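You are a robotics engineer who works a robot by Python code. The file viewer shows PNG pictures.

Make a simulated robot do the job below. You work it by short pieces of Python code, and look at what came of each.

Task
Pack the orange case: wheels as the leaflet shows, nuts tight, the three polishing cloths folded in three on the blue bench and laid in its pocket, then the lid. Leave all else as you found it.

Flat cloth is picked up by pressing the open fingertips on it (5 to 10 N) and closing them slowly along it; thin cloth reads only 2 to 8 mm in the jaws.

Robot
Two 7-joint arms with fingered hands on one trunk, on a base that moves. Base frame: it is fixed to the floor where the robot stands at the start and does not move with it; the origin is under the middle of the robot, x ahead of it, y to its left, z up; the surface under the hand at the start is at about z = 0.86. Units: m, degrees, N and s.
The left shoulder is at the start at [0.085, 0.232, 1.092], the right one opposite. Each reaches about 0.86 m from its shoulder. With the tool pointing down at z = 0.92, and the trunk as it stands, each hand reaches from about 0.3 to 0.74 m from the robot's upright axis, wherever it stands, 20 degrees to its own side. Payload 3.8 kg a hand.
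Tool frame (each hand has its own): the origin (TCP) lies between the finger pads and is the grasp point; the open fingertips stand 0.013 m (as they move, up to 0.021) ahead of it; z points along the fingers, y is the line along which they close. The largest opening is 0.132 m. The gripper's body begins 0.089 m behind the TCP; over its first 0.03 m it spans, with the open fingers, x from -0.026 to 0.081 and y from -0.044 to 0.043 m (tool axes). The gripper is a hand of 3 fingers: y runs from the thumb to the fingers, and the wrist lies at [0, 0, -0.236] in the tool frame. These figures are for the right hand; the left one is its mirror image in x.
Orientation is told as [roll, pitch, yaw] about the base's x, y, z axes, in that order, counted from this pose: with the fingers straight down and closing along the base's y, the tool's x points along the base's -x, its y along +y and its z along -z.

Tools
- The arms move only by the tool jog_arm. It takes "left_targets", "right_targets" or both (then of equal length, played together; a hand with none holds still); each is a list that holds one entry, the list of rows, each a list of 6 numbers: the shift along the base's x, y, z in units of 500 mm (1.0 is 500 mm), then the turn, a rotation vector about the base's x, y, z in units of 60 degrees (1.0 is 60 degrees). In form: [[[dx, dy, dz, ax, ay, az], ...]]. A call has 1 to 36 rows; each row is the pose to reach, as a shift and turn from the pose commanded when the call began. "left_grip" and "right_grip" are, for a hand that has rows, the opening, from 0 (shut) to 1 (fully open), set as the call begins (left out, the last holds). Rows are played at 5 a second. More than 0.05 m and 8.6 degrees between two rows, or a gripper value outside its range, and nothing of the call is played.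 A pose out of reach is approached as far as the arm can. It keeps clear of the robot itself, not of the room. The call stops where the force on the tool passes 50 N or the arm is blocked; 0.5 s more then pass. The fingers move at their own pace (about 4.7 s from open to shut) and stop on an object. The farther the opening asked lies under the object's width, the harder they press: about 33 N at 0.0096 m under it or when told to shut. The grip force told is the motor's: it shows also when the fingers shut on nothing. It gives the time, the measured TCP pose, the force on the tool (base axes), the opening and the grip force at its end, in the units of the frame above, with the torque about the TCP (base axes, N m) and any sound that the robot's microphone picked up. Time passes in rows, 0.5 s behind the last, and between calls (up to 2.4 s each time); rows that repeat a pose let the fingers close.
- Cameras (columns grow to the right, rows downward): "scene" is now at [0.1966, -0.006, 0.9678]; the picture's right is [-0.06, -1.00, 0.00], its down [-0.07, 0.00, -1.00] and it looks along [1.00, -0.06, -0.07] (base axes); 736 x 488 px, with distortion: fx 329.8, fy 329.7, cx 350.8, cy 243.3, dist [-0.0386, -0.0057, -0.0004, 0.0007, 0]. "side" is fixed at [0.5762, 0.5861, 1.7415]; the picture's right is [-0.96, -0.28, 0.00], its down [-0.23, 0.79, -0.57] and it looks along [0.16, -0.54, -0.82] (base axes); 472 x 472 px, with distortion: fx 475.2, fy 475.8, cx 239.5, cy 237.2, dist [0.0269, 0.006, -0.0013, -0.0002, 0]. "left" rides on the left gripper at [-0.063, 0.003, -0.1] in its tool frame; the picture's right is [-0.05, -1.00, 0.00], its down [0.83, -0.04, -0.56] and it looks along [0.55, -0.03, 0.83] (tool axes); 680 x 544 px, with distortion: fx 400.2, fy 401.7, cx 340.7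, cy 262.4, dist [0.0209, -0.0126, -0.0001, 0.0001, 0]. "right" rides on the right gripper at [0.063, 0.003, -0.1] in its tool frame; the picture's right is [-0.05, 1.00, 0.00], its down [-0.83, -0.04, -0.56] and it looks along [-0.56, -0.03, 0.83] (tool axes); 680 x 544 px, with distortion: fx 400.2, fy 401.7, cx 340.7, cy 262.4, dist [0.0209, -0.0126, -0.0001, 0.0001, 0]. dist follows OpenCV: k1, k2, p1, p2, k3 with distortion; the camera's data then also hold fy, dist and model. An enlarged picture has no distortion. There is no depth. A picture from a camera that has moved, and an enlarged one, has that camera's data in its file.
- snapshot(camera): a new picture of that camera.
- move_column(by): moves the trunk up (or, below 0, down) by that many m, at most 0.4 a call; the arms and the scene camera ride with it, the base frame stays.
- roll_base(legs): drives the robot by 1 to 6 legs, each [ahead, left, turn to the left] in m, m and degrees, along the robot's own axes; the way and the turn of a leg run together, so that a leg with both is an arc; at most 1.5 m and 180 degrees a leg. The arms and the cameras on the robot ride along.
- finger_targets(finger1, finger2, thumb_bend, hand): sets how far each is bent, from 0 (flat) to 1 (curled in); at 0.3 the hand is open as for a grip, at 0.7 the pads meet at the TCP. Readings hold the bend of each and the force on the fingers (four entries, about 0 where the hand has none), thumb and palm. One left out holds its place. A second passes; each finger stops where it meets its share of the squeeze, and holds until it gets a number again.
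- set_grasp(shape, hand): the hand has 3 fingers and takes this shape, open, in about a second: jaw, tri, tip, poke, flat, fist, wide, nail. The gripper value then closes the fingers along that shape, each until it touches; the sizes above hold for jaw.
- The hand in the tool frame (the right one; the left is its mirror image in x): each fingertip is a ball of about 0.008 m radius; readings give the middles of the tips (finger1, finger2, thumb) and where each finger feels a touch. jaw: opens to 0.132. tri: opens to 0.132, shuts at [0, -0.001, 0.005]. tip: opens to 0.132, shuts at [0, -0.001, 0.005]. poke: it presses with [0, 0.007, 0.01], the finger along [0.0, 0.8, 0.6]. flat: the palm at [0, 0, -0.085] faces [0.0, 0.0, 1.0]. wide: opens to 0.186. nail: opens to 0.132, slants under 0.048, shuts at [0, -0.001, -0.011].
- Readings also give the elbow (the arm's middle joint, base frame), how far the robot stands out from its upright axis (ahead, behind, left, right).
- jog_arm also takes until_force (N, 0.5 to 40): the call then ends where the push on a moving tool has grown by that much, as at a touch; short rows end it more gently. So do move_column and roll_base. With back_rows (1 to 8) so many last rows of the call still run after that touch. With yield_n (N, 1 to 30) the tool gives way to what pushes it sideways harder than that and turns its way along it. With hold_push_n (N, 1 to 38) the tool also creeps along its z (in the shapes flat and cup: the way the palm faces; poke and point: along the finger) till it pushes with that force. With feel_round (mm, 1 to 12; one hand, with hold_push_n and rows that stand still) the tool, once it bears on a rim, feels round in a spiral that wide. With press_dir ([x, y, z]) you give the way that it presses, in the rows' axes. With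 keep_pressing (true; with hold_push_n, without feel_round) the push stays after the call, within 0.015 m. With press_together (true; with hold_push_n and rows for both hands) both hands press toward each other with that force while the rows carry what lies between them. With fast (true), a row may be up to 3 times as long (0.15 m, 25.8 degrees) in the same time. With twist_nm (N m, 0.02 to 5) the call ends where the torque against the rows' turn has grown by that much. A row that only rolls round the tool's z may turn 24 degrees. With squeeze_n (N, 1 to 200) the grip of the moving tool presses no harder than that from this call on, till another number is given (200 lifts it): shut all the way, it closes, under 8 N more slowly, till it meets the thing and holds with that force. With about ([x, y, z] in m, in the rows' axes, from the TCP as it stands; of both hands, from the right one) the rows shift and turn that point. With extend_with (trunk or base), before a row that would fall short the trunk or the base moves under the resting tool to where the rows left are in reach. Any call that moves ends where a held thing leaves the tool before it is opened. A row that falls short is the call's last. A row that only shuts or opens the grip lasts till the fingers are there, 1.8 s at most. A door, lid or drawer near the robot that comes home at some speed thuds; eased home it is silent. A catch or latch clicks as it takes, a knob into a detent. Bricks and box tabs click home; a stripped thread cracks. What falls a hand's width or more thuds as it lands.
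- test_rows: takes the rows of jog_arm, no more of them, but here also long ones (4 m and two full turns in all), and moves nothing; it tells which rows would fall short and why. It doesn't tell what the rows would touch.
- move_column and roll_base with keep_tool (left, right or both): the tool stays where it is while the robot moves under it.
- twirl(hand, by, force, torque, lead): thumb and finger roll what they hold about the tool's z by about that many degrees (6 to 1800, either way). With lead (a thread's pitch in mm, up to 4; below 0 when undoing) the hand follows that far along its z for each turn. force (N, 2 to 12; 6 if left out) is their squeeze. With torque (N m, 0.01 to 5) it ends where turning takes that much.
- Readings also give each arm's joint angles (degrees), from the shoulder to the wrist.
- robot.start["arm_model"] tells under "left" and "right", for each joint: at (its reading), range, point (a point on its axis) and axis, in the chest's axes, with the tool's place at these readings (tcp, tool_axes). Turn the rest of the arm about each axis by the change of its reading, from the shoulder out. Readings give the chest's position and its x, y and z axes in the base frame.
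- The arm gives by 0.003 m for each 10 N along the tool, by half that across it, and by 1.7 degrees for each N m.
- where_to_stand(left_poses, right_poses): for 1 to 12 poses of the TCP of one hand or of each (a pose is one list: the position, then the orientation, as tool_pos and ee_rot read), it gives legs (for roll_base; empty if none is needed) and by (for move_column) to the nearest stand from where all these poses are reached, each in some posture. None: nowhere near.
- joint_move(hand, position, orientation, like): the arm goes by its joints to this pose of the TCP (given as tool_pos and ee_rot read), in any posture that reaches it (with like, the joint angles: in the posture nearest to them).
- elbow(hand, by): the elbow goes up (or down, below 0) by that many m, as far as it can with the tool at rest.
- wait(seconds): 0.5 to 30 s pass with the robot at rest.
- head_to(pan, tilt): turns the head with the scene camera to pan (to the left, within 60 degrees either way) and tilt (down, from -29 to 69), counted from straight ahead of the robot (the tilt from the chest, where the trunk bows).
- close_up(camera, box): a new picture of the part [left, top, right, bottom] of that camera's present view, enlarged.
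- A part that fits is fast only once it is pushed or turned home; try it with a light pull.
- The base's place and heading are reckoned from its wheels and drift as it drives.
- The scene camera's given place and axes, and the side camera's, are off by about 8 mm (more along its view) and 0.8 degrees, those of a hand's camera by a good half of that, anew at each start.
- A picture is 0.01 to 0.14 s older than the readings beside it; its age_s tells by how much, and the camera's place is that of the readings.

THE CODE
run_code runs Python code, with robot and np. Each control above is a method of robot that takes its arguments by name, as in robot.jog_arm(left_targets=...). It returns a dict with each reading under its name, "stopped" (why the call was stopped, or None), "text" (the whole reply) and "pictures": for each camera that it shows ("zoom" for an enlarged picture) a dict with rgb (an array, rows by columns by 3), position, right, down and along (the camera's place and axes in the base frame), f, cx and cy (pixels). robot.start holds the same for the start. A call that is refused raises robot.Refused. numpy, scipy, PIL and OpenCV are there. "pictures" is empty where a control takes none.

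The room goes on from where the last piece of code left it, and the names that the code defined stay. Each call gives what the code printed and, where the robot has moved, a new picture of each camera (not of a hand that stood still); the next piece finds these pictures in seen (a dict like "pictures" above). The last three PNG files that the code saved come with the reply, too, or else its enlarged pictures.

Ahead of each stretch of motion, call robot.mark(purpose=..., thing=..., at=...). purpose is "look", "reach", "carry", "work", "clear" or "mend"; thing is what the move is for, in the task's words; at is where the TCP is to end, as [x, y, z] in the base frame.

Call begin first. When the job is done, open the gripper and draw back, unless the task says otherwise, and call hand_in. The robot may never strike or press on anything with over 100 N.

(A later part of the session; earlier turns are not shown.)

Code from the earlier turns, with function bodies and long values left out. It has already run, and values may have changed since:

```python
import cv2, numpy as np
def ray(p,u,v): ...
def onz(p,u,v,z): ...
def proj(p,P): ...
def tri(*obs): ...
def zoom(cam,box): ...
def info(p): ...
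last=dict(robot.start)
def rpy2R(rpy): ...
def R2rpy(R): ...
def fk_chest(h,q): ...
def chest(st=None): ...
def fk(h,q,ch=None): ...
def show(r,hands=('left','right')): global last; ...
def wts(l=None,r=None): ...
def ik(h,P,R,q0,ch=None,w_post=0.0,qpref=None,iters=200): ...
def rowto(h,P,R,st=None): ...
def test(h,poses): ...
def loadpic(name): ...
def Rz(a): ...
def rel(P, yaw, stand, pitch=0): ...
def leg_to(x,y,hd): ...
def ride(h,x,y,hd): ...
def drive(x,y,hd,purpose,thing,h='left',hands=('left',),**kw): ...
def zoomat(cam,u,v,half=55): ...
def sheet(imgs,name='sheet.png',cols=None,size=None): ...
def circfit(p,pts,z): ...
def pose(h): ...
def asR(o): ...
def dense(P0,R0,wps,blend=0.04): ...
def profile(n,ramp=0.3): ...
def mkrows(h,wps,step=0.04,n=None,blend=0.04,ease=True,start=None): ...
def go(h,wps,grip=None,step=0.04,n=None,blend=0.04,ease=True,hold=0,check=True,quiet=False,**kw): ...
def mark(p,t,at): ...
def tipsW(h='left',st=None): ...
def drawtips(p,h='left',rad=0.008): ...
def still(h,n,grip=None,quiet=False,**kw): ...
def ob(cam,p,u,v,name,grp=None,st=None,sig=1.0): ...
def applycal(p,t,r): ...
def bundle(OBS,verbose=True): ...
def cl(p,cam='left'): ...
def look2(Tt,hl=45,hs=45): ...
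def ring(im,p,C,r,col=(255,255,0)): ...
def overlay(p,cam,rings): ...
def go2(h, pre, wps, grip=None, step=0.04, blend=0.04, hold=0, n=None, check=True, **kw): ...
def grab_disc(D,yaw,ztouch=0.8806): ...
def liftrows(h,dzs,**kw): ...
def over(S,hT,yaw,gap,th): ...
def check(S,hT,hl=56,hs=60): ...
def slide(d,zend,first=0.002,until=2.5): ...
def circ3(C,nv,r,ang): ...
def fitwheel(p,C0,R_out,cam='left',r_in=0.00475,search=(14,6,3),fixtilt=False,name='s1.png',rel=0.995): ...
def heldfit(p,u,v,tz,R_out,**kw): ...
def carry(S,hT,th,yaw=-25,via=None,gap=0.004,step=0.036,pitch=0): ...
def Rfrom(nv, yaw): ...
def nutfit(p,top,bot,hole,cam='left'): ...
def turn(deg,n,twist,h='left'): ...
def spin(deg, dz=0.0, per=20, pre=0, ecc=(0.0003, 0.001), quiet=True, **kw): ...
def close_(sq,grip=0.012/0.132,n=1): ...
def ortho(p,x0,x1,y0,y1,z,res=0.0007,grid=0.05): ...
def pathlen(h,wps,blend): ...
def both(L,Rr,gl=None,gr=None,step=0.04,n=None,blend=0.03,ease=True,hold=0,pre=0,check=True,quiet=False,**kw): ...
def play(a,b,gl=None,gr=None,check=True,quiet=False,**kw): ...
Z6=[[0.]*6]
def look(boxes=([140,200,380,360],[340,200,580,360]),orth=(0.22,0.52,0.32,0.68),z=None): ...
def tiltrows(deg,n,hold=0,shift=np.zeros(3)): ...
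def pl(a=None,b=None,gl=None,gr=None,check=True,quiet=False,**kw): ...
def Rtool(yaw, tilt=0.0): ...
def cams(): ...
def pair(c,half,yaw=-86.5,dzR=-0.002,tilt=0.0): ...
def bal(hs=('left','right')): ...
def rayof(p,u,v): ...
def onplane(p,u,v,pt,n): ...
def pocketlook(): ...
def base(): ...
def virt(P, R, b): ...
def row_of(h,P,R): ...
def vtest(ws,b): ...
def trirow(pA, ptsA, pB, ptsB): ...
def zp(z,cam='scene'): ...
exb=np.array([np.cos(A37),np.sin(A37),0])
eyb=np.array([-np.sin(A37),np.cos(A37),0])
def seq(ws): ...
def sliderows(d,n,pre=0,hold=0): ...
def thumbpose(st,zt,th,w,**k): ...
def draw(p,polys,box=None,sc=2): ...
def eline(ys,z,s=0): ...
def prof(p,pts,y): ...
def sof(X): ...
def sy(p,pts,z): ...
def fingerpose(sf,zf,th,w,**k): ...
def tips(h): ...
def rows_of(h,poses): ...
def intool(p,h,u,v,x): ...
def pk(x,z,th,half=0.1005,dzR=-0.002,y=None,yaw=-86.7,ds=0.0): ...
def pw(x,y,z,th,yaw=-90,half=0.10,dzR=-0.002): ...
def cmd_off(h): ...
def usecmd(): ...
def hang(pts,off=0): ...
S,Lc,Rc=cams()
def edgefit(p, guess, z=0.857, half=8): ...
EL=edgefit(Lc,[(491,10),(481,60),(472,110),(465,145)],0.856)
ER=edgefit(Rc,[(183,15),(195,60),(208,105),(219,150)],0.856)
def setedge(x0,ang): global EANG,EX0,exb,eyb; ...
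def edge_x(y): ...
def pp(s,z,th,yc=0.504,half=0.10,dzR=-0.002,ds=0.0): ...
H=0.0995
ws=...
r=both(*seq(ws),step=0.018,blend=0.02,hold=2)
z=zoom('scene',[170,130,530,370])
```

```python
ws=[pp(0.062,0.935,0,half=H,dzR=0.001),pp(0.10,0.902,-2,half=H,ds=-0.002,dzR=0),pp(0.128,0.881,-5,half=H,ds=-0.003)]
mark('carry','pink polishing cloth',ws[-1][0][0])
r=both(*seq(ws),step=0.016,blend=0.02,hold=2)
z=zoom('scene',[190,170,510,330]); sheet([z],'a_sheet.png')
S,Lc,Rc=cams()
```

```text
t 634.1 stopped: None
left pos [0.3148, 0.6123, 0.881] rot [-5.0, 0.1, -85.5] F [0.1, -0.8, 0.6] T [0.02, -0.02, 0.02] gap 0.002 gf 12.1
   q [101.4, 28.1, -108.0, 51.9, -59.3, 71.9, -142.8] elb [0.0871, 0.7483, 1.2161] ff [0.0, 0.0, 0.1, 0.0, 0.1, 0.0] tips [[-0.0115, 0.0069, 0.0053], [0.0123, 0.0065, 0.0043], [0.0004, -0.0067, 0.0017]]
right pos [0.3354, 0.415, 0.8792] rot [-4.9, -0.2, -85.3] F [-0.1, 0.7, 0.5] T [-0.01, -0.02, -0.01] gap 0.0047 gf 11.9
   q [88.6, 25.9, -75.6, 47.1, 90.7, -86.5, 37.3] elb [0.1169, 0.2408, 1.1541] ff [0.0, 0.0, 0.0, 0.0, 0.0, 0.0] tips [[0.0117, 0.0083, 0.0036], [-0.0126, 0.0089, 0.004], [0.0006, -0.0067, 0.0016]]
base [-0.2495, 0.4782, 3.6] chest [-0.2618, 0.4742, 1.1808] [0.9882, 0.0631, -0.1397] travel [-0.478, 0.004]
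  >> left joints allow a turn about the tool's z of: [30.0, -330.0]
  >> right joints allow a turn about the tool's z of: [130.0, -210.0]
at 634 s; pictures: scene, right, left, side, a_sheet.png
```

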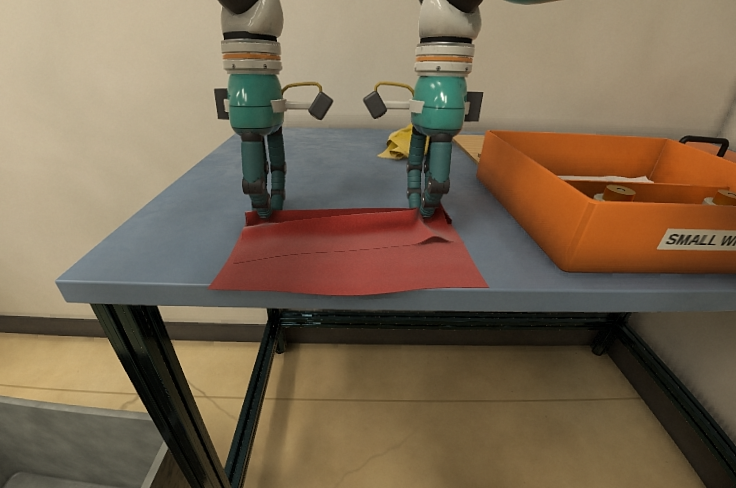

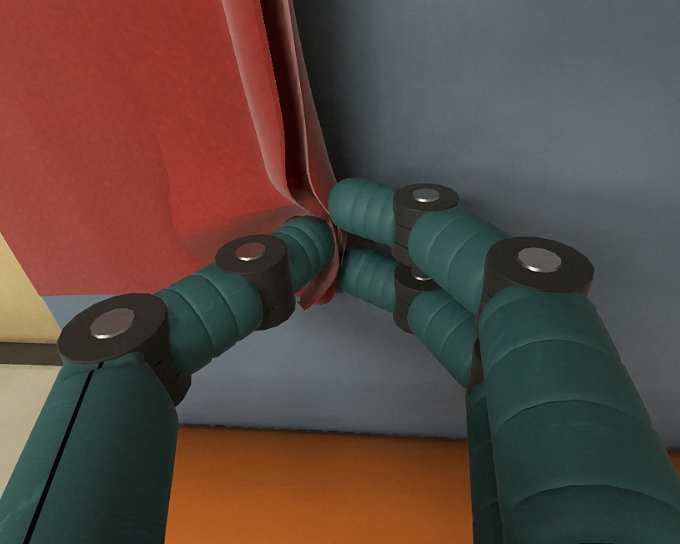

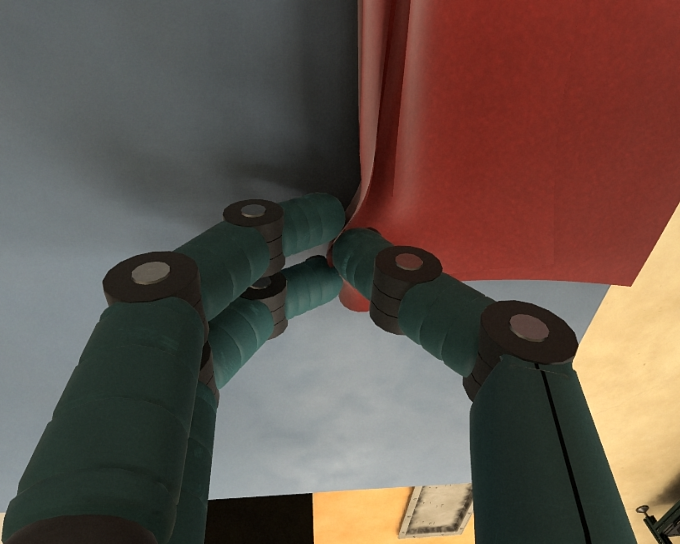

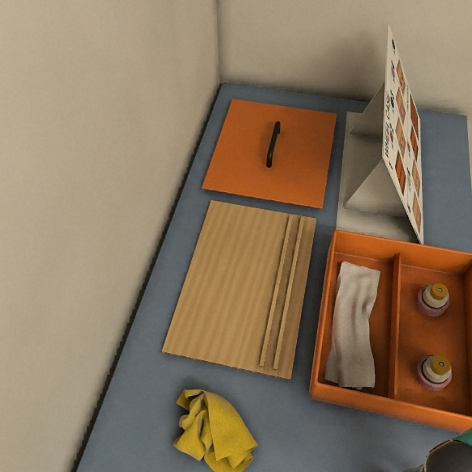

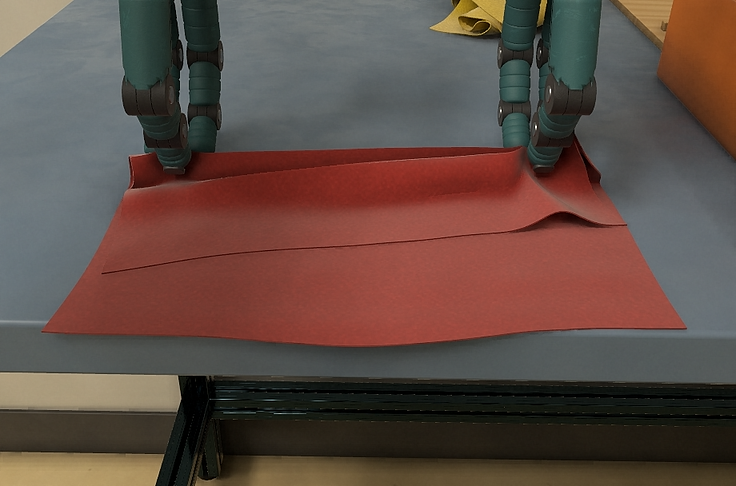

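```python
TH=62; wL,wR=0.036,0.048
def fp2(sL,sR,zL,zR,wL,wR,th=62,**k): return fingerpose(sL,zL,th,wL,dzR=0,**k)[0],fingerpose(sR,zR,th,wR,dzR=0,**k)[1]
def tp2(s,z,wL,wR,th=62,**k): return thumbpose(s,z,th,wL,dzR=0,**k)[0],thumbpose(s,z,th,wR,dzR=0,**k)[1]
ws=[pp(0.128,0.905,-3,ds=-0.003),pp(0.06,0.925,15),pp(-0.005,0.91,35),tp2(-0.04,0.86,wL,wR,54),tp2(-0.036,0.838,wL,wR),fp2(0.002,0.008,0.882,0.884,wL,wR),fp2(0.0105,0.016,0.876,0.876,wL,wR)]
mark('clear','pink polishing cloth',ws[0][0][0])
r=pl(Z6*5,Z6*5,gl=wL/0.132,gr=wR/0.132)
mark('reach','pink polishing cloth',ws[-1][0][0])
r=both(*seq(ws),step=0.028,blend=0.012,hold=1)
print(tips('left'),tips('right'))
```

```text
t 635.9 stopped: None
left pos [0.3149, 0.6126, 0.8812] rot [-4.9, 0.1, -85.5] F [0.2, 0.0, 0.5] T [0.0, 0.0, 0.02] gap 0.036 gf 0.0
   q [101.5, 28.2, -108.0, 52.0, -59.4, 71.9, -142.7] elb [0.087, 0.7494, 1.216] ff [0.0, 0.0, 0.1, 0.0, 0.0, 0.1] tips [[-0.0127, 0.0265, 0.0049], [0.0119, 0.025, 0.005], [0.0007, -0.0269, 0.0028]]
right pos [0.3355, 0.4147, 0.8793] rot [-4.8, -0.2, -85.3] F [0.2, 0.0, 0.5] T [0.0, 0.01, -0.02] gap 0.048 gf 0.0
   q [88.6, 26.0, -75.6, 47.2, 90.6, -86.4, 37.4] elb [0.1169, 0.24, 1.1551] ff [0.0, 0.1, 0.0, 0.1, 0.0, 0.0] tips [[0.0123, 0.032, 0.0061], [-0.0121, 0.0324, 0.0048], [0.0001, -0.0329, 0.0035]]
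base [-0.2495, 0.4782, 3.6] chest [-0.2618, 0.4742, 1.1808] [0.9882, 0.0631, -0.1398] travel [-0.478, 0.004]
  >> left joints allow a turn about the tool's z of: [30.0, -330.0]
  >> right joints allow a turn about the tool's z of: [130.0, -210.0]
t 640.3 stopped: None
left pos [0.1839, 0.6034, 0.8549] rot [61.9, -0.3, -85.6] F [-4.8, -1.3, 1.3] T [0.07, -0.15, 0.16] gap 0.0362 gf 0.1
   q [103.7, 22.0, -134.6, 125.6, -164.1, 94.5, -22.8] elb [0.0901, 0.721, 1.2083] ff [0.0, 0.0, 0.0, 0.0, 0.0, 0.0] tips [[-0.0127, 0.0265, 0.0049], [0.0119, 0.025, 0.005], [0.0007, -0.0269, 0.0028]]
right pos [0.2025, 0.4039, 0.8498] rot [61.7, 0.1, -85.7] F [0.0, -0.1, 0.7] T [-0.02, 0.11, -0.02] gap 0.048 gf 0.0
   q [72.8, 40.8, -103.6, 125.5, -5.0, -95.7, 117.5] elb [0.0819, 0.1302, 1.0851] ff [0.1, 0.0, 0.0, 0.0, 0.1, 0.0] tips [[0.0123, 0.032, 0.0061], [-0.0121, 0.0324, 0.0048], [0.0001, -0.0329, 0.0035]]
base [-0.2495, 0.4782, 3.6] chest [-0.2615, 0.4743, 1.1802] [0.9879, 0.0631, -0.142] travel [-0.478, 0.004]
  >> left joints allow a turn about the tool's z of: [170.0, -190.0]
  >> right joints allow a turn about the tool's z of: [150.0, -340.0]
[(0.0107, 0.876), (0.0101, 0.8745), (-0.0163, 0.8298)] [(0.0177, 0.8751), (0.0167, 0.876), (-0.0154, 0.8192)]
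at 640 s; pictures: scene, right, left, side
```

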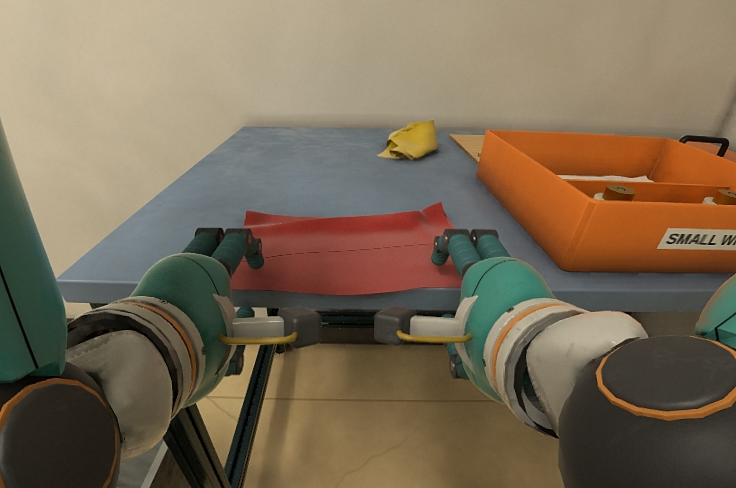

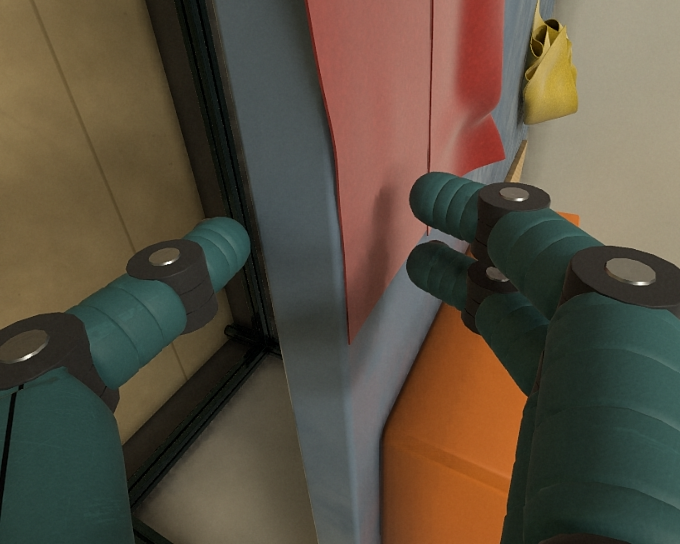

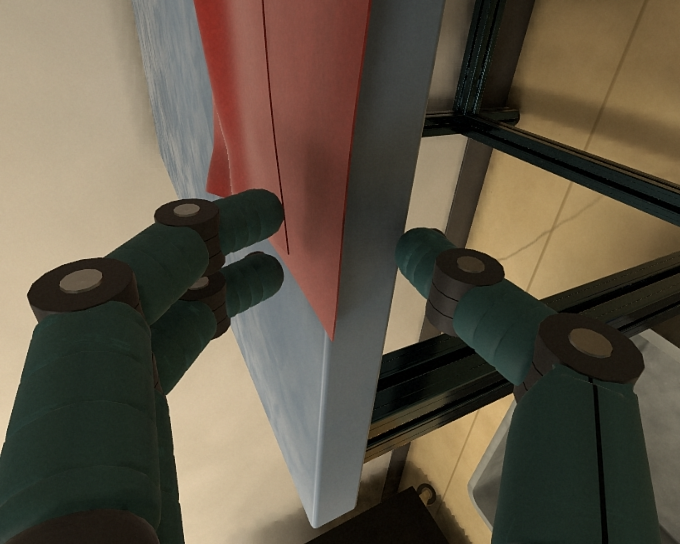

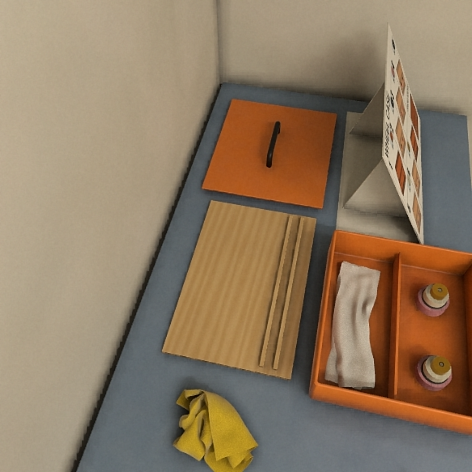

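```python
S,Lc,Rc=cams()
print('edge L',sy(Lc,[(334,339),(345,220),(360,90)],0.858),'R',sy(Rc,[(350,343),(340,220),(325,110)],0.858))
F0={h:np.array(last[h+'_wrist_force']) for h in ('left','right')}
ws=[fp2(0.0105,0.016,0.8648,0.8626,wL,wR)]
mark('work','pink polishing cloth',ws[-1][0][0])
r=both(*seq(ws),n=4,hold=2,quiet=True)
print([np.array(last[h+'_wrist_force'])-F0[h] for h in ('left','right')],tips('left'),tips('right'))
```

```text
edge L [(-0.014, 0.631), (-0.016, 0.585), (-0.02, 0.552)] R [(-0.006, 0.371), (-0.007, 0.417), (-0.011, 0.445)]
stopped None [0.1841, 0.6035, 0.8447] [0.2017, 0.4041, 0.8374] [-4.4, -1.1, 1.6] [0.1, -0.3, 0.9]
[array([0.4, 0.2, 0.3]), array([ 0.1, -0.2,  0.2])] [(0.0109, 0.8657), (0.0103, 0.8644), (-0.0161, 0.8197)] [(0.0167, 0.8629), (0.0157, 0.8638), (-0.0159, 0.8067)]
at 642 s; pictures: scene, right, left, side
```

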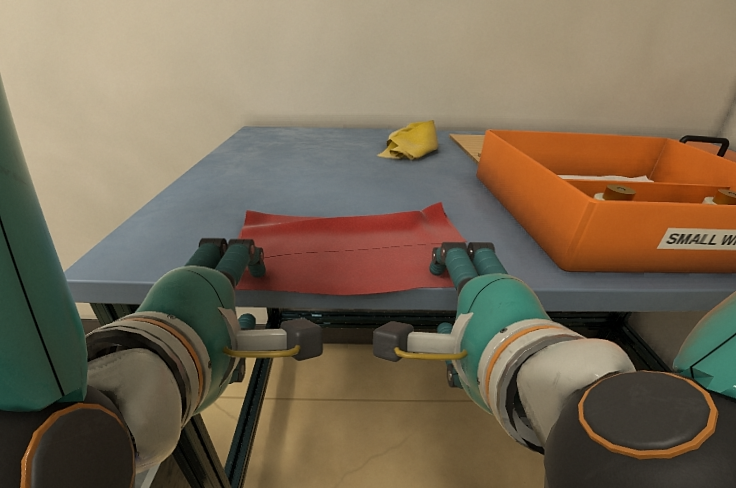

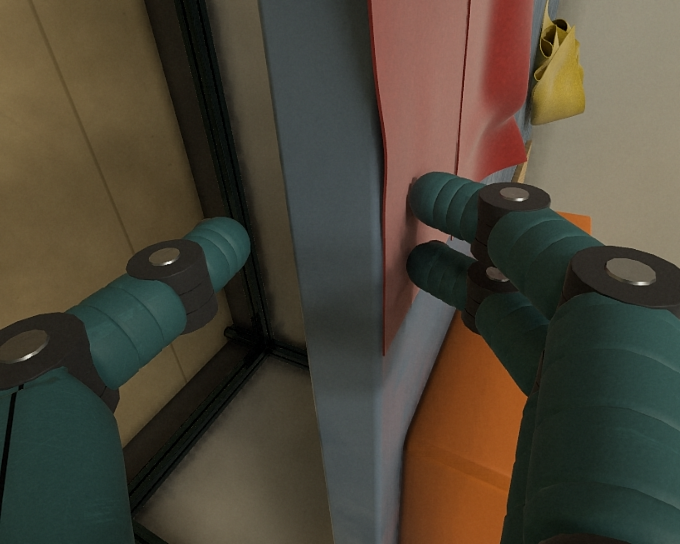

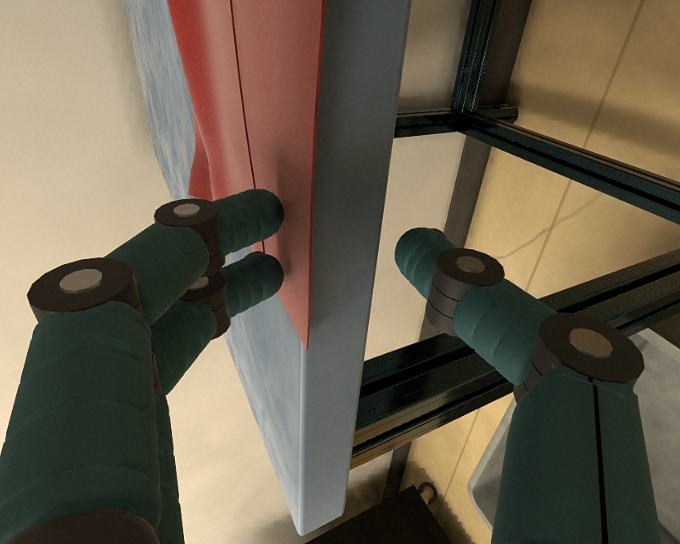

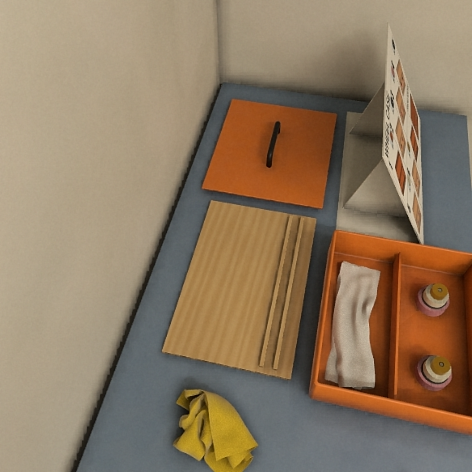

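```python
def clamprows(sL,sR,wL,wR,zL,zR,th=62,send=-0.003,wend=0.002,**kw):
    n=int(np.ceil((max(wL,wR)-wend)/0.0054)); PL=[];PR=[]
    for k in range(1,n+1):
        fl=min(1,k*0.0054/(wL-wend)); fr=min(1,k*0.0054/(wR-wend))
        L,R=fp2(sL+(send-sL)*fl,sR+(send-sR)*fr,zL,zR,wL+(wend-wL)*fl,wR+(wend-wR)*fr,th,**kw); PL.append(L);PR.append(R)
    return rows_of('left',PL),rows_of('right',PR),PL[-1][0]
a,b,end=clamprows(0.0105,0.016,wL,wR,0.8632,0.8614)
mark('work','pink polishing cloth',end)
r=play(a+[a[-1]]*3,b+[b[-1]]*3,gl=0,gr=0,squeeze_n=14)
print(tips('left'),tips('right'))
```

```text
t 644.5 stopped: None
left pos [0.1773, 0.6029, 0.8597] rot [62.1, 0.3, -85.6] F [-6.3, -1.0, 7.0] T [0.08, -0.16, 0.1] gap 0.0 gf 14.0
   q [104.4, 20.9, -134.9, 126.7, -162.9, 95.5, -21.9] elb [0.0888, 0.715, 1.2121] ff [0.1, 0.0, 0.0, 0.0, 3.3, 0.1] tips [[-0.0117, 0.0082, 0.0057], [0.0121, 0.009, 0.0052], [-0.0001, -0.0025, 0.0049]]
right pos [0.1945, 0.404, 0.859] rot [62.8, 0.2, -85.7] F [1.3, -0.4, 11.3] T [0.01, -0.01, 0.0] gap 0.0065 gf 7.6
   q [72.9, 40.5, -104.0, 127.2, -5.8, -98.1, 117.8] elb [0.0821, 0.131, 1.086] ff [0.2, 0.4, 0.1, 0.1, 0.9, 0.0] tips [[0.0125, 0.0072, 0.0062], [-0.0124, 0.0065, 0.0062], [0.0003, -0.0115, 0.0007]]
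base [-0.2494, 0.4782, 3.6] chest [-0.263, 0.4742, 1.181] [0.9884, 0.0632, -0.1378] travel [-0.478, 0.004]
  >> left_touch: [-, -, [-0.0024, -0.0044, 0.0146]]
  >> right_touch: [-, [-0.0108, -0.0002, 0.0095], [0.0043, -0.0131, 0.0116]]
  >> left joints allow a turn about the tool's z of: [170.0, -190.0]
  >> right joints allow a turn about the tool's z of: [150.0, -340.0]
[(-0.0039, 0.8642), (-0.0039, 0.8653), (-0.0096, 0.8552)] [(-0.002, 0.8626), (-0.0024, 0.8619), (-0.0155, 0.8485)]
at 645 s; pictures: scene, right, left, side
```

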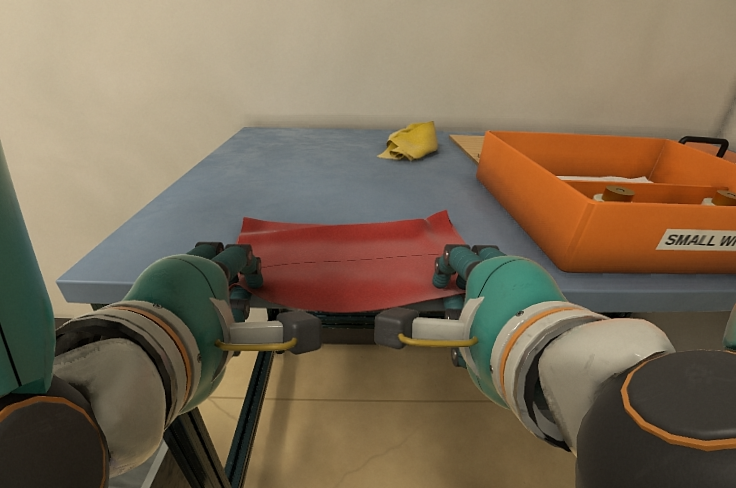

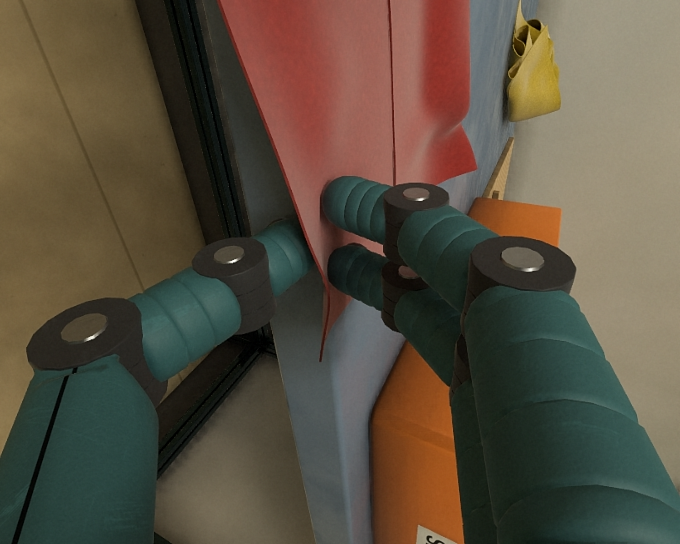

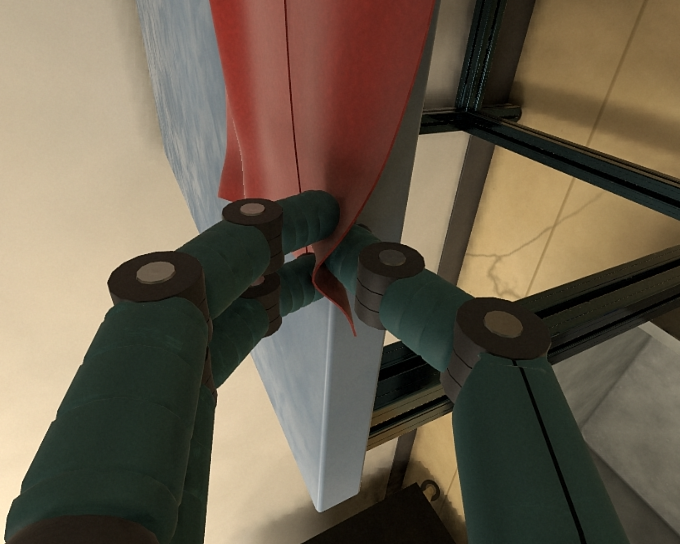

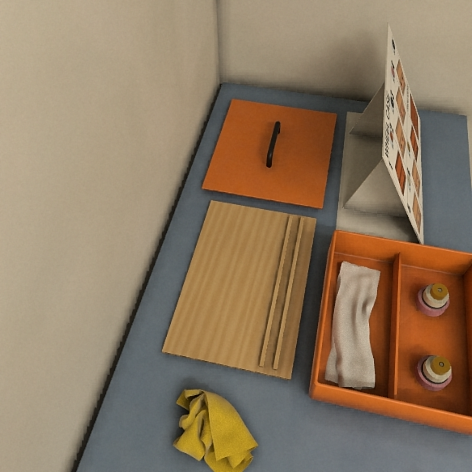

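```python
d=-exb*0.003+[0,0,0.002]
rows=sliderows(d,2,hold=4)
r=pl(rows,rows,gl=0,gr=0,squeeze_n=14)
print(tips('left'),tips('right'))
a=zoom('left',[240,150,440,360]); b=zoom('right',[220,150,420,370]); sheet([a,b],'a_sheet.png')
```

```text
t 646.6 stopped: None
left pos [0.175, 0.6026, 0.8605] rot [62.0, 0.2, -85.6] F [-4.2, -1.2, 2.7] T [0.04, -0.15, 0.11] gap 0.0 gf 13.9
   q [104.5, 20.9, -134.8, 127.3, -162.7, 96.0, -21.8] elb [0.089, 0.7142, 1.213] ff [0.0, 0.0, 0.0, 0.1, 0.1, 0.0] tips [[-0.0117, 0.0082, 0.0057], [0.0117, 0.0066, 0.0051], [0.0002, -0.0029, 0.004]]
right pos [0.1927, 0.4037, 0.862] rot [62.5, 0.0, -85.4] F [1.9, -0.3, 9.6] T [0.02, 0.02, -0.03] gap 0.002 gf 13.9
   q [73.1, 40.9, -103.9, 128.2, -5.5, -98.4, 117.3] elb [0.082, 0.129, 1.088] ff [0.0, 0.2, 0.0, 0.0, 0.0, 0.0] tips [[0.012, 0.0047, 0.0063], [-0.0115, 0.0029, 0.0053], [0.0005, -0.0118, 0.0018]]
base [-0.2495, 0.4782, 3.6] chest [-0.2623, 0.4741, 1.1808] [0.9883, 0.0631, -0.139] travel [-0.478, 0.004]
  >> left joints allow a turn about the tool's z of: [170.0, -190.0]
  >> right joints allow a turn about the tool's z of: [150.0, -350.0]
[(-0.0062, 0.865), (-0.0075, 0.864), (-0.0129, 0.8561)] [(-0.005, 0.8633), (-0.0066, 0.8621), (-0.0165, 0.8507)]
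at 647 s; pictures: scene, right, side, a_sheet.png
```

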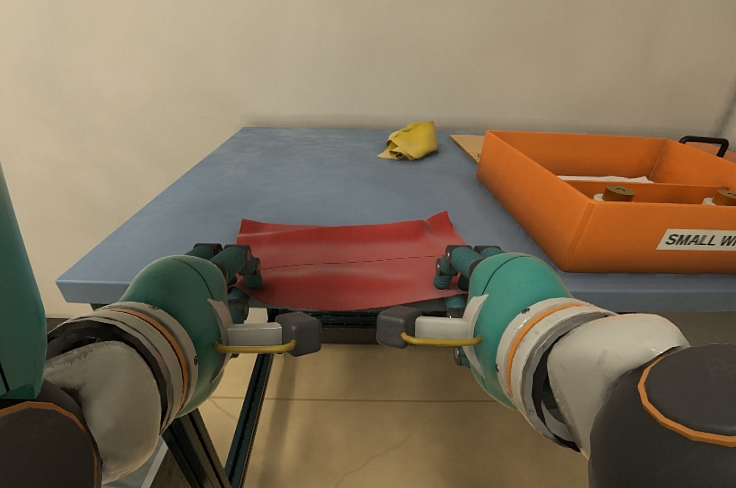

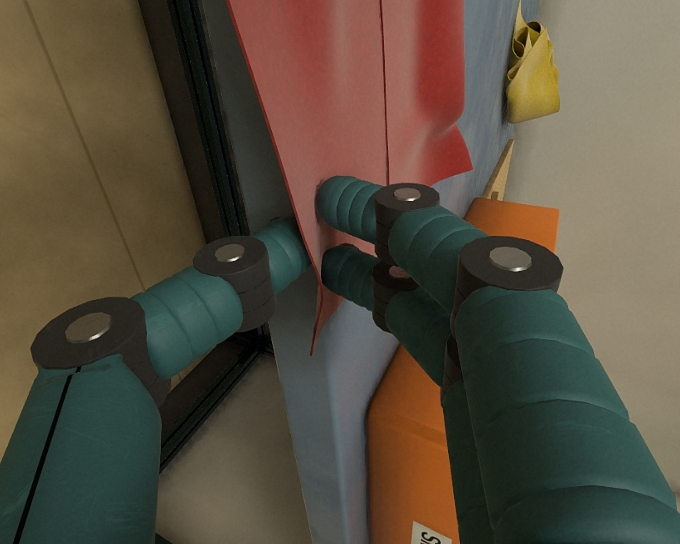

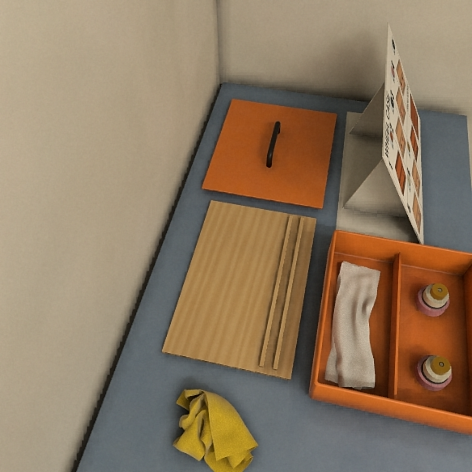

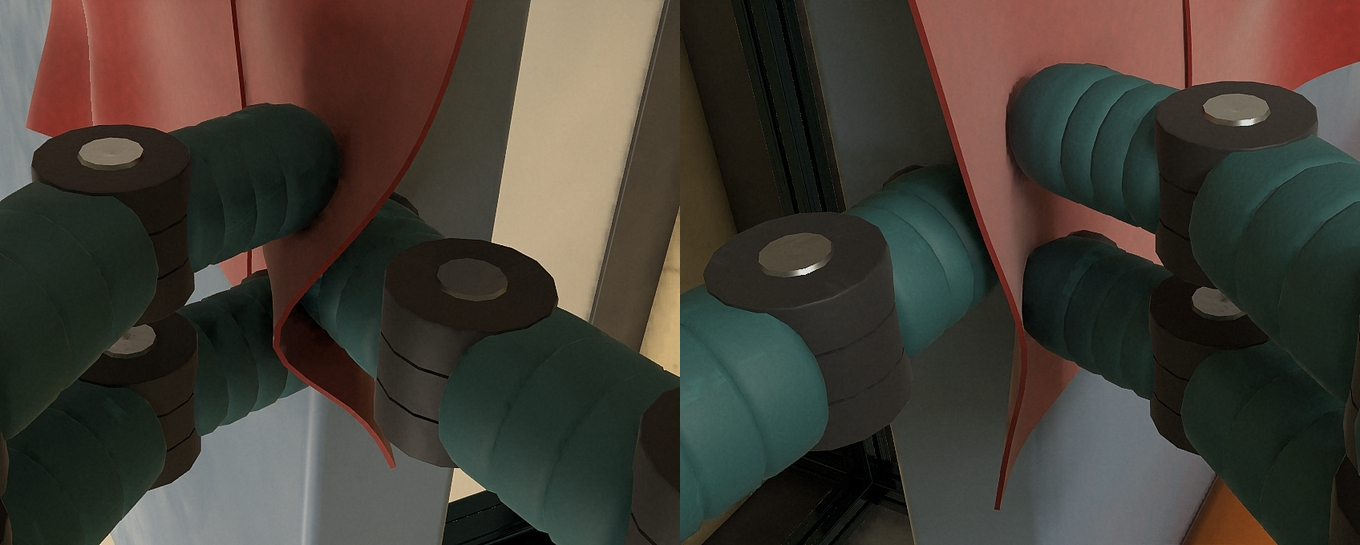

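```python
usecmd()
ws=[pp(-0.012,0.868,62,dzR=0),pp(-0.008,0.885,58,dzR=0)]
mark('carry','pink polishing cloth',ws[-1][0][0])
r=both(*seq(ws),n=9,ease=False,gl=0,gr=0,hold=1,squeeze_n=14)
```

```text
cmd offsets {'left': array([ 0.0001, -0.0005, -0.0004]), 'right': array([-0.0016, -0.0006, -0.004 ])}
t 648.8 stopped: None
left pos [0.1826, 0.6027, 0.8858] rot [58.2, -0.4, -85.6] F [-4.3, -2.3, 1.3] T [0.05, -0.16, 0.1] gap 0.0 gf 14.2
   q [110.1, 26.0, -132.5, 130.6, -159.5, 89.0, -24.4] elb [0.085, 0.7311, 1.253] ff [0.0, 0.0, 0.0, 0.0, 0.1, 0.1] tips [[-0.0117, 0.0082, 0.0057], [0.0117, 0.0066, 0.0051], [-0.0001, -0.002, 0.0037]]
right pos [0.1972, 0.4045, 0.8845] rot [57.3, 0.0, -85.8] F [0.2, 1.2, 0.6] T [0.0, 0.11, -0.03] gap 0.0005 gf 14.0
   q [76.7, 43.7, -98.9, 131.5, 5.2, -96.3, 114.7] elb [0.0869, 0.1231, 1.1142] ff [0.0, 0.0, 0.0, 0.0, 0.0, 0.0] tips [[0.0113, 0.001, 0.0049], [-0.0125, 0.0026, 0.0044], [0.0005, -0.0118, 0.0018]]
base [-0.2495, 0.4782, 3.6] chest [-0.2618, 0.4741, 1.1807] [0.9881, 0.0631, -0.1399] travel [-0.478, 0.004]
  >> left joints allow a turn about the tool's z of: [170.0, -210.0]
  >> right joints allow a turn about the tool's z of: [150.0, -350.0]
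at 649 s; pictures: scene, right, left, side
```

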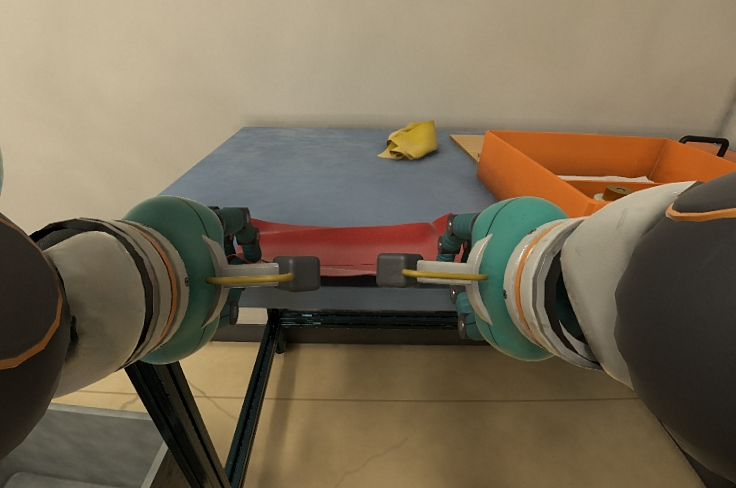

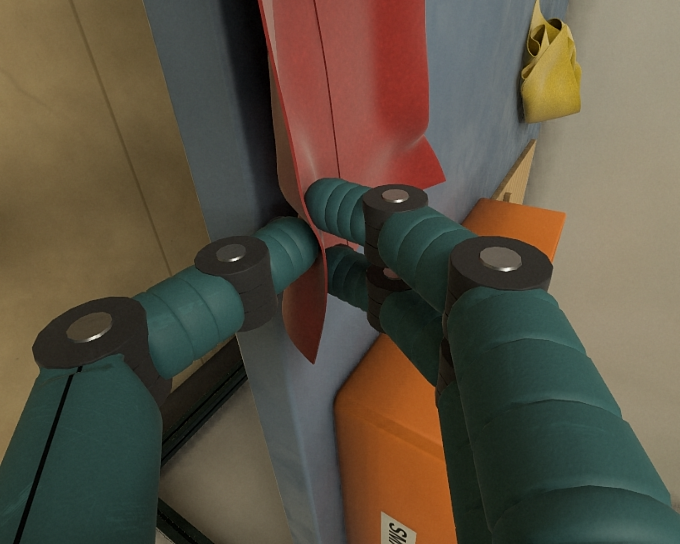

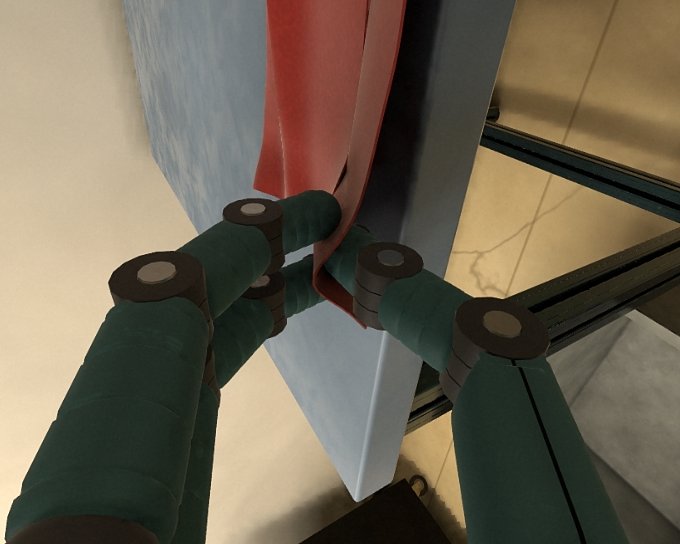

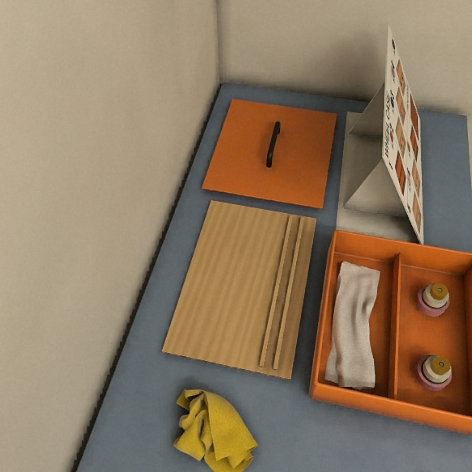

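```python
H=0.0997
ws=[pp(0.03,0.935,47,half=H),pp(0.085,1.02,35,half=H),pp(0.095,1.125,28,half=H)]
mark('carry','pink polishing cloth',ws[-1][0][0])
r=both(*seq(ws),step=0.024,blend=0.03,hold=3)
```

```text
t 652.5 stopped: None
left pos [0.2844, 0.6105, 1.1245] rot [28.0, 0.1, -86.0] F [-2.0, -3.1, 0.8] T [0.07, -0.25, 0.04] gap 0.0 gf 14.1
   q [138.4, 51.6, -116.6, 100.2, -76.7, 56.7, -110.2] elb [-0.0159, 0.816, 1.4191] ff [0.0, 0.0, 0.0, 0.1, 0.0, 0.0] tips [[-0.0117, 0.0082, 0.0057], [0.0117, 0.0066, 0.0051], [-0.0001, -0.002, 0.0037]]
right pos [0.2999, 0.4118, 1.1238] rot [28.1, 0.0, -85.4] F [0.1, 2.5, 0.3] T [0.0, 0.06, -0.05] gap 0.0005 gf 14.4
   q [107.7, 53.7, -73.4, 99.9, 82.1, -84.6, 69.8] elb [0.081, 0.1258, 1.2989] ff [0.0, 0.0, 0.1, 0.0, 0.0, 0.1] tips [[0.0113, 0.001, 0.0049], [-0.0125, 0.0026, 0.0044], [0.0005, -0.0118, 0.0018]]
base [-0.2495, 0.4782, 3.6] chest [-0.2614, 0.4742, 1.1805] [0.9879, 0.0631, -0.1414] travel [-0.478, 0.004]
  >> left joints allow a turn about the tool's z of: [60.0, -300.0]
  >> right joints allow a turn about the tool's z of: [100.0, -240.0]
at 653 s; pictures: scene, right, left, side
```

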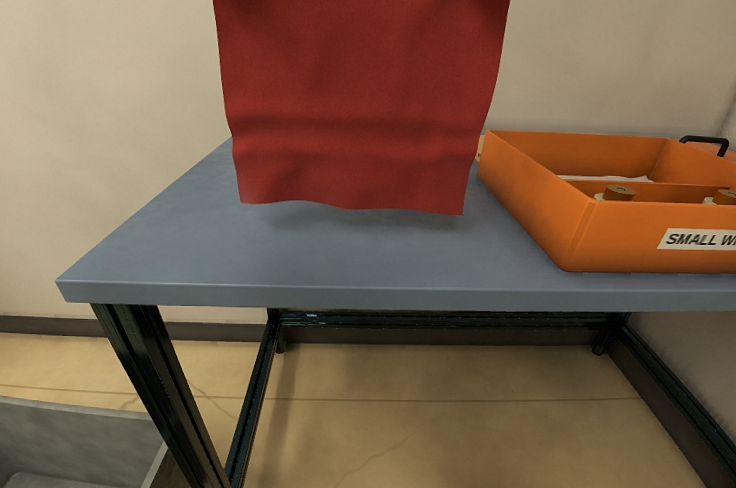

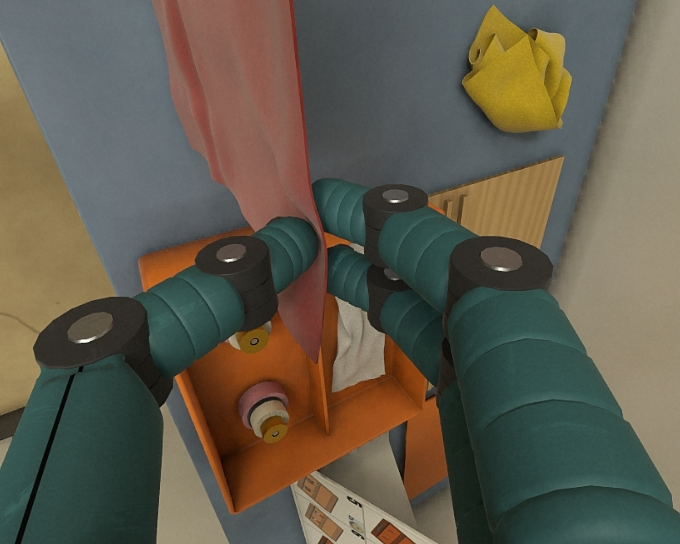

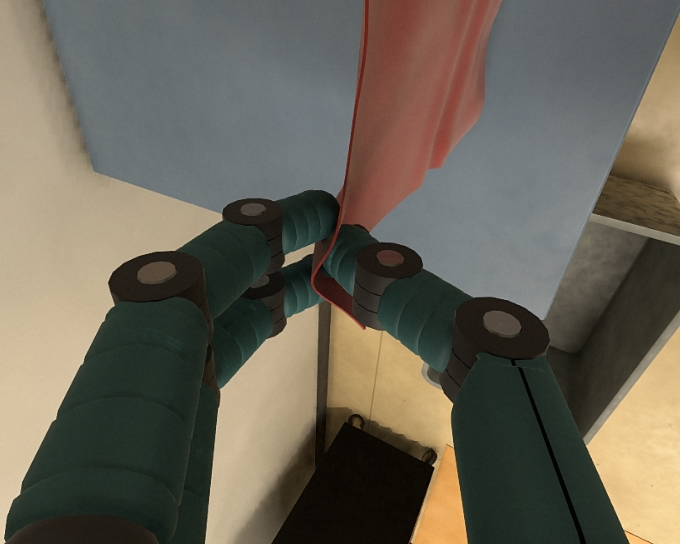

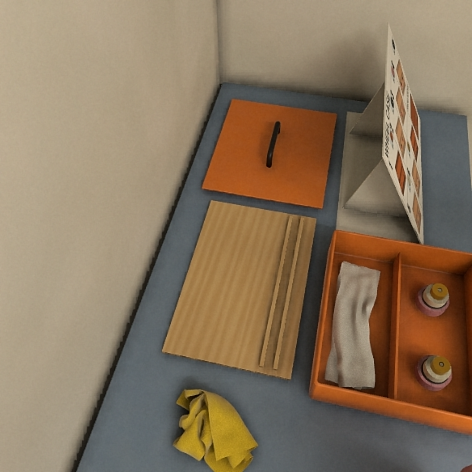

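```python
S,Lc,Rc=cams()
for u,v in [(241,203),(300,200),(350,209),(410,210),(462,215),(232,150),(476,150)]:
    print((u,v),[ (round(float(X[1]),3),round(float(X[2]),3)) for X in [onplane(S,u,v,pp(s,1,0)[0][0],exb) for s in (0.085,0.095,0.105)]])
print(tri((S,241,203),(Lc,481,115))); print(tri((S,462,215),(Rc,191,146)))
a=zoom('left',[380,0,520,220]); b=zoom('right',[140,0,280,220]); sheet([a,b],'a_sheet.png')
```

```text
(241, 203) [(0.626, 0.903), (0.631, 0.899), (0.635, 0.894)]
(300, 200) [(0.561, 0.907), (0.563, 0.903), (0.565, 0.899)]
(350, 209) [(0.506, 0.897), (0.506, 0.892), (0.507, 0.887)]
(410, 210) [(0.438, 0.897), (0.437, 0.892), (0.435, 0.887)]
(462, 215) [(0.378, 0.891), (0.375, 0.886), (0.371, 0.881)]
(232, 150) [(0.627, 0.962), (0.631, 0.959), (0.635, 0.957)]
(476, 150) [(0.378, 0.966), (0.374, 0.963), (0.371, 0.96)]
(array([0.2819, 0.62  , 0.8993]), [0.0094, 0.0094])
(array([0.2989, 0.3789, 0.8875]), [0.0031, 0.0031])
at 654 s; pictures: a_sheet.png
```

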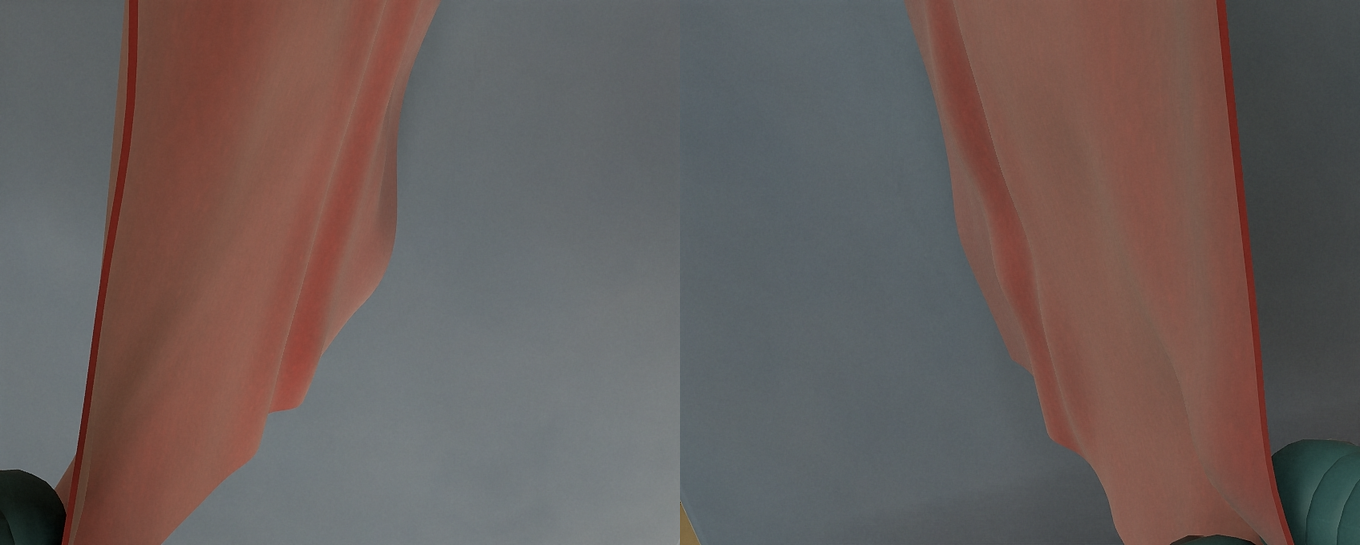

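```python
H=0.099
def zp_(s,z,th=28,dz=0.007): return pp(s,z,th,half=H,dzR=dz)
ws=[zp_(0.10,1.103),zp_(0.088,1.084),zp_(0.04,1.048),zp_(0.003,1.016),zp_(0.03,0.997),zp_(0.068,0.97)]
mark('work','pink polishing cloth',ws[-1][0][0])
r=both(*seq(ws),step=0.014,blend=0.008,hold=2)
z=zoom('scene',[190,130,510,330]); sheet([z],'a_sheet.png')
S,Lc,Rc=cams()
```

```text
t 658.9 stopped: None
left pos [0.2577, 0.6083, 0.9698] rot [27.9, 0.1, -85.4] F [-2.1, -2.6, 1.3] T [0.1, -0.21, 0.08] gap 0.0 gf 13.9
   q [128.1, 43.9, -125.3, 110.7, -101.8, 44.0, -82.1] elb [0.0289, 0.7939, 1.3721] ff [0.0, 0.0, 0.0, 0.0, 0.0, 0.0] tips [[-0.0117, 0.0082, 0.0057], [0.0117, 0.0066, 0.0051], [-0.0001, -0.002, 0.0037]]
right pos [0.2733, 0.4102, 0.9757] rot [27.9, 0.2, -85.3] F [0.1, 1.7, 0.3] T [0.01, 0.06, -0.04] gap 0.0005 gf 14.2
   q [94.2, 52.1, -80.8, 110.8, 65.5, -75.9, 82.7] elb [0.0912, 0.1139, 1.2292] ff [0.0, 0.1, 0.1, 0.0, 0.0, 0.0] tips [[0.0113, 0.001, 0.0049], [-0.0125, 0.0026, 0.0044], [0.0005, -0.0118, 0.0018]]
base [-0.2495, 0.4782, 3.6] chest [-0.2624, 0.4742, 1.181] [0.9886, 0.0632, -0.1368] travel [-0.478, 0.004]
  >> left joints allow a turn about the tool's z of: [90.0, -260.0]
  >> right joints allow a turn about the tool's z of: [120.0, -270.0]
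at 659 s; pictures: scene, right, left, side, a_sheet.png
```

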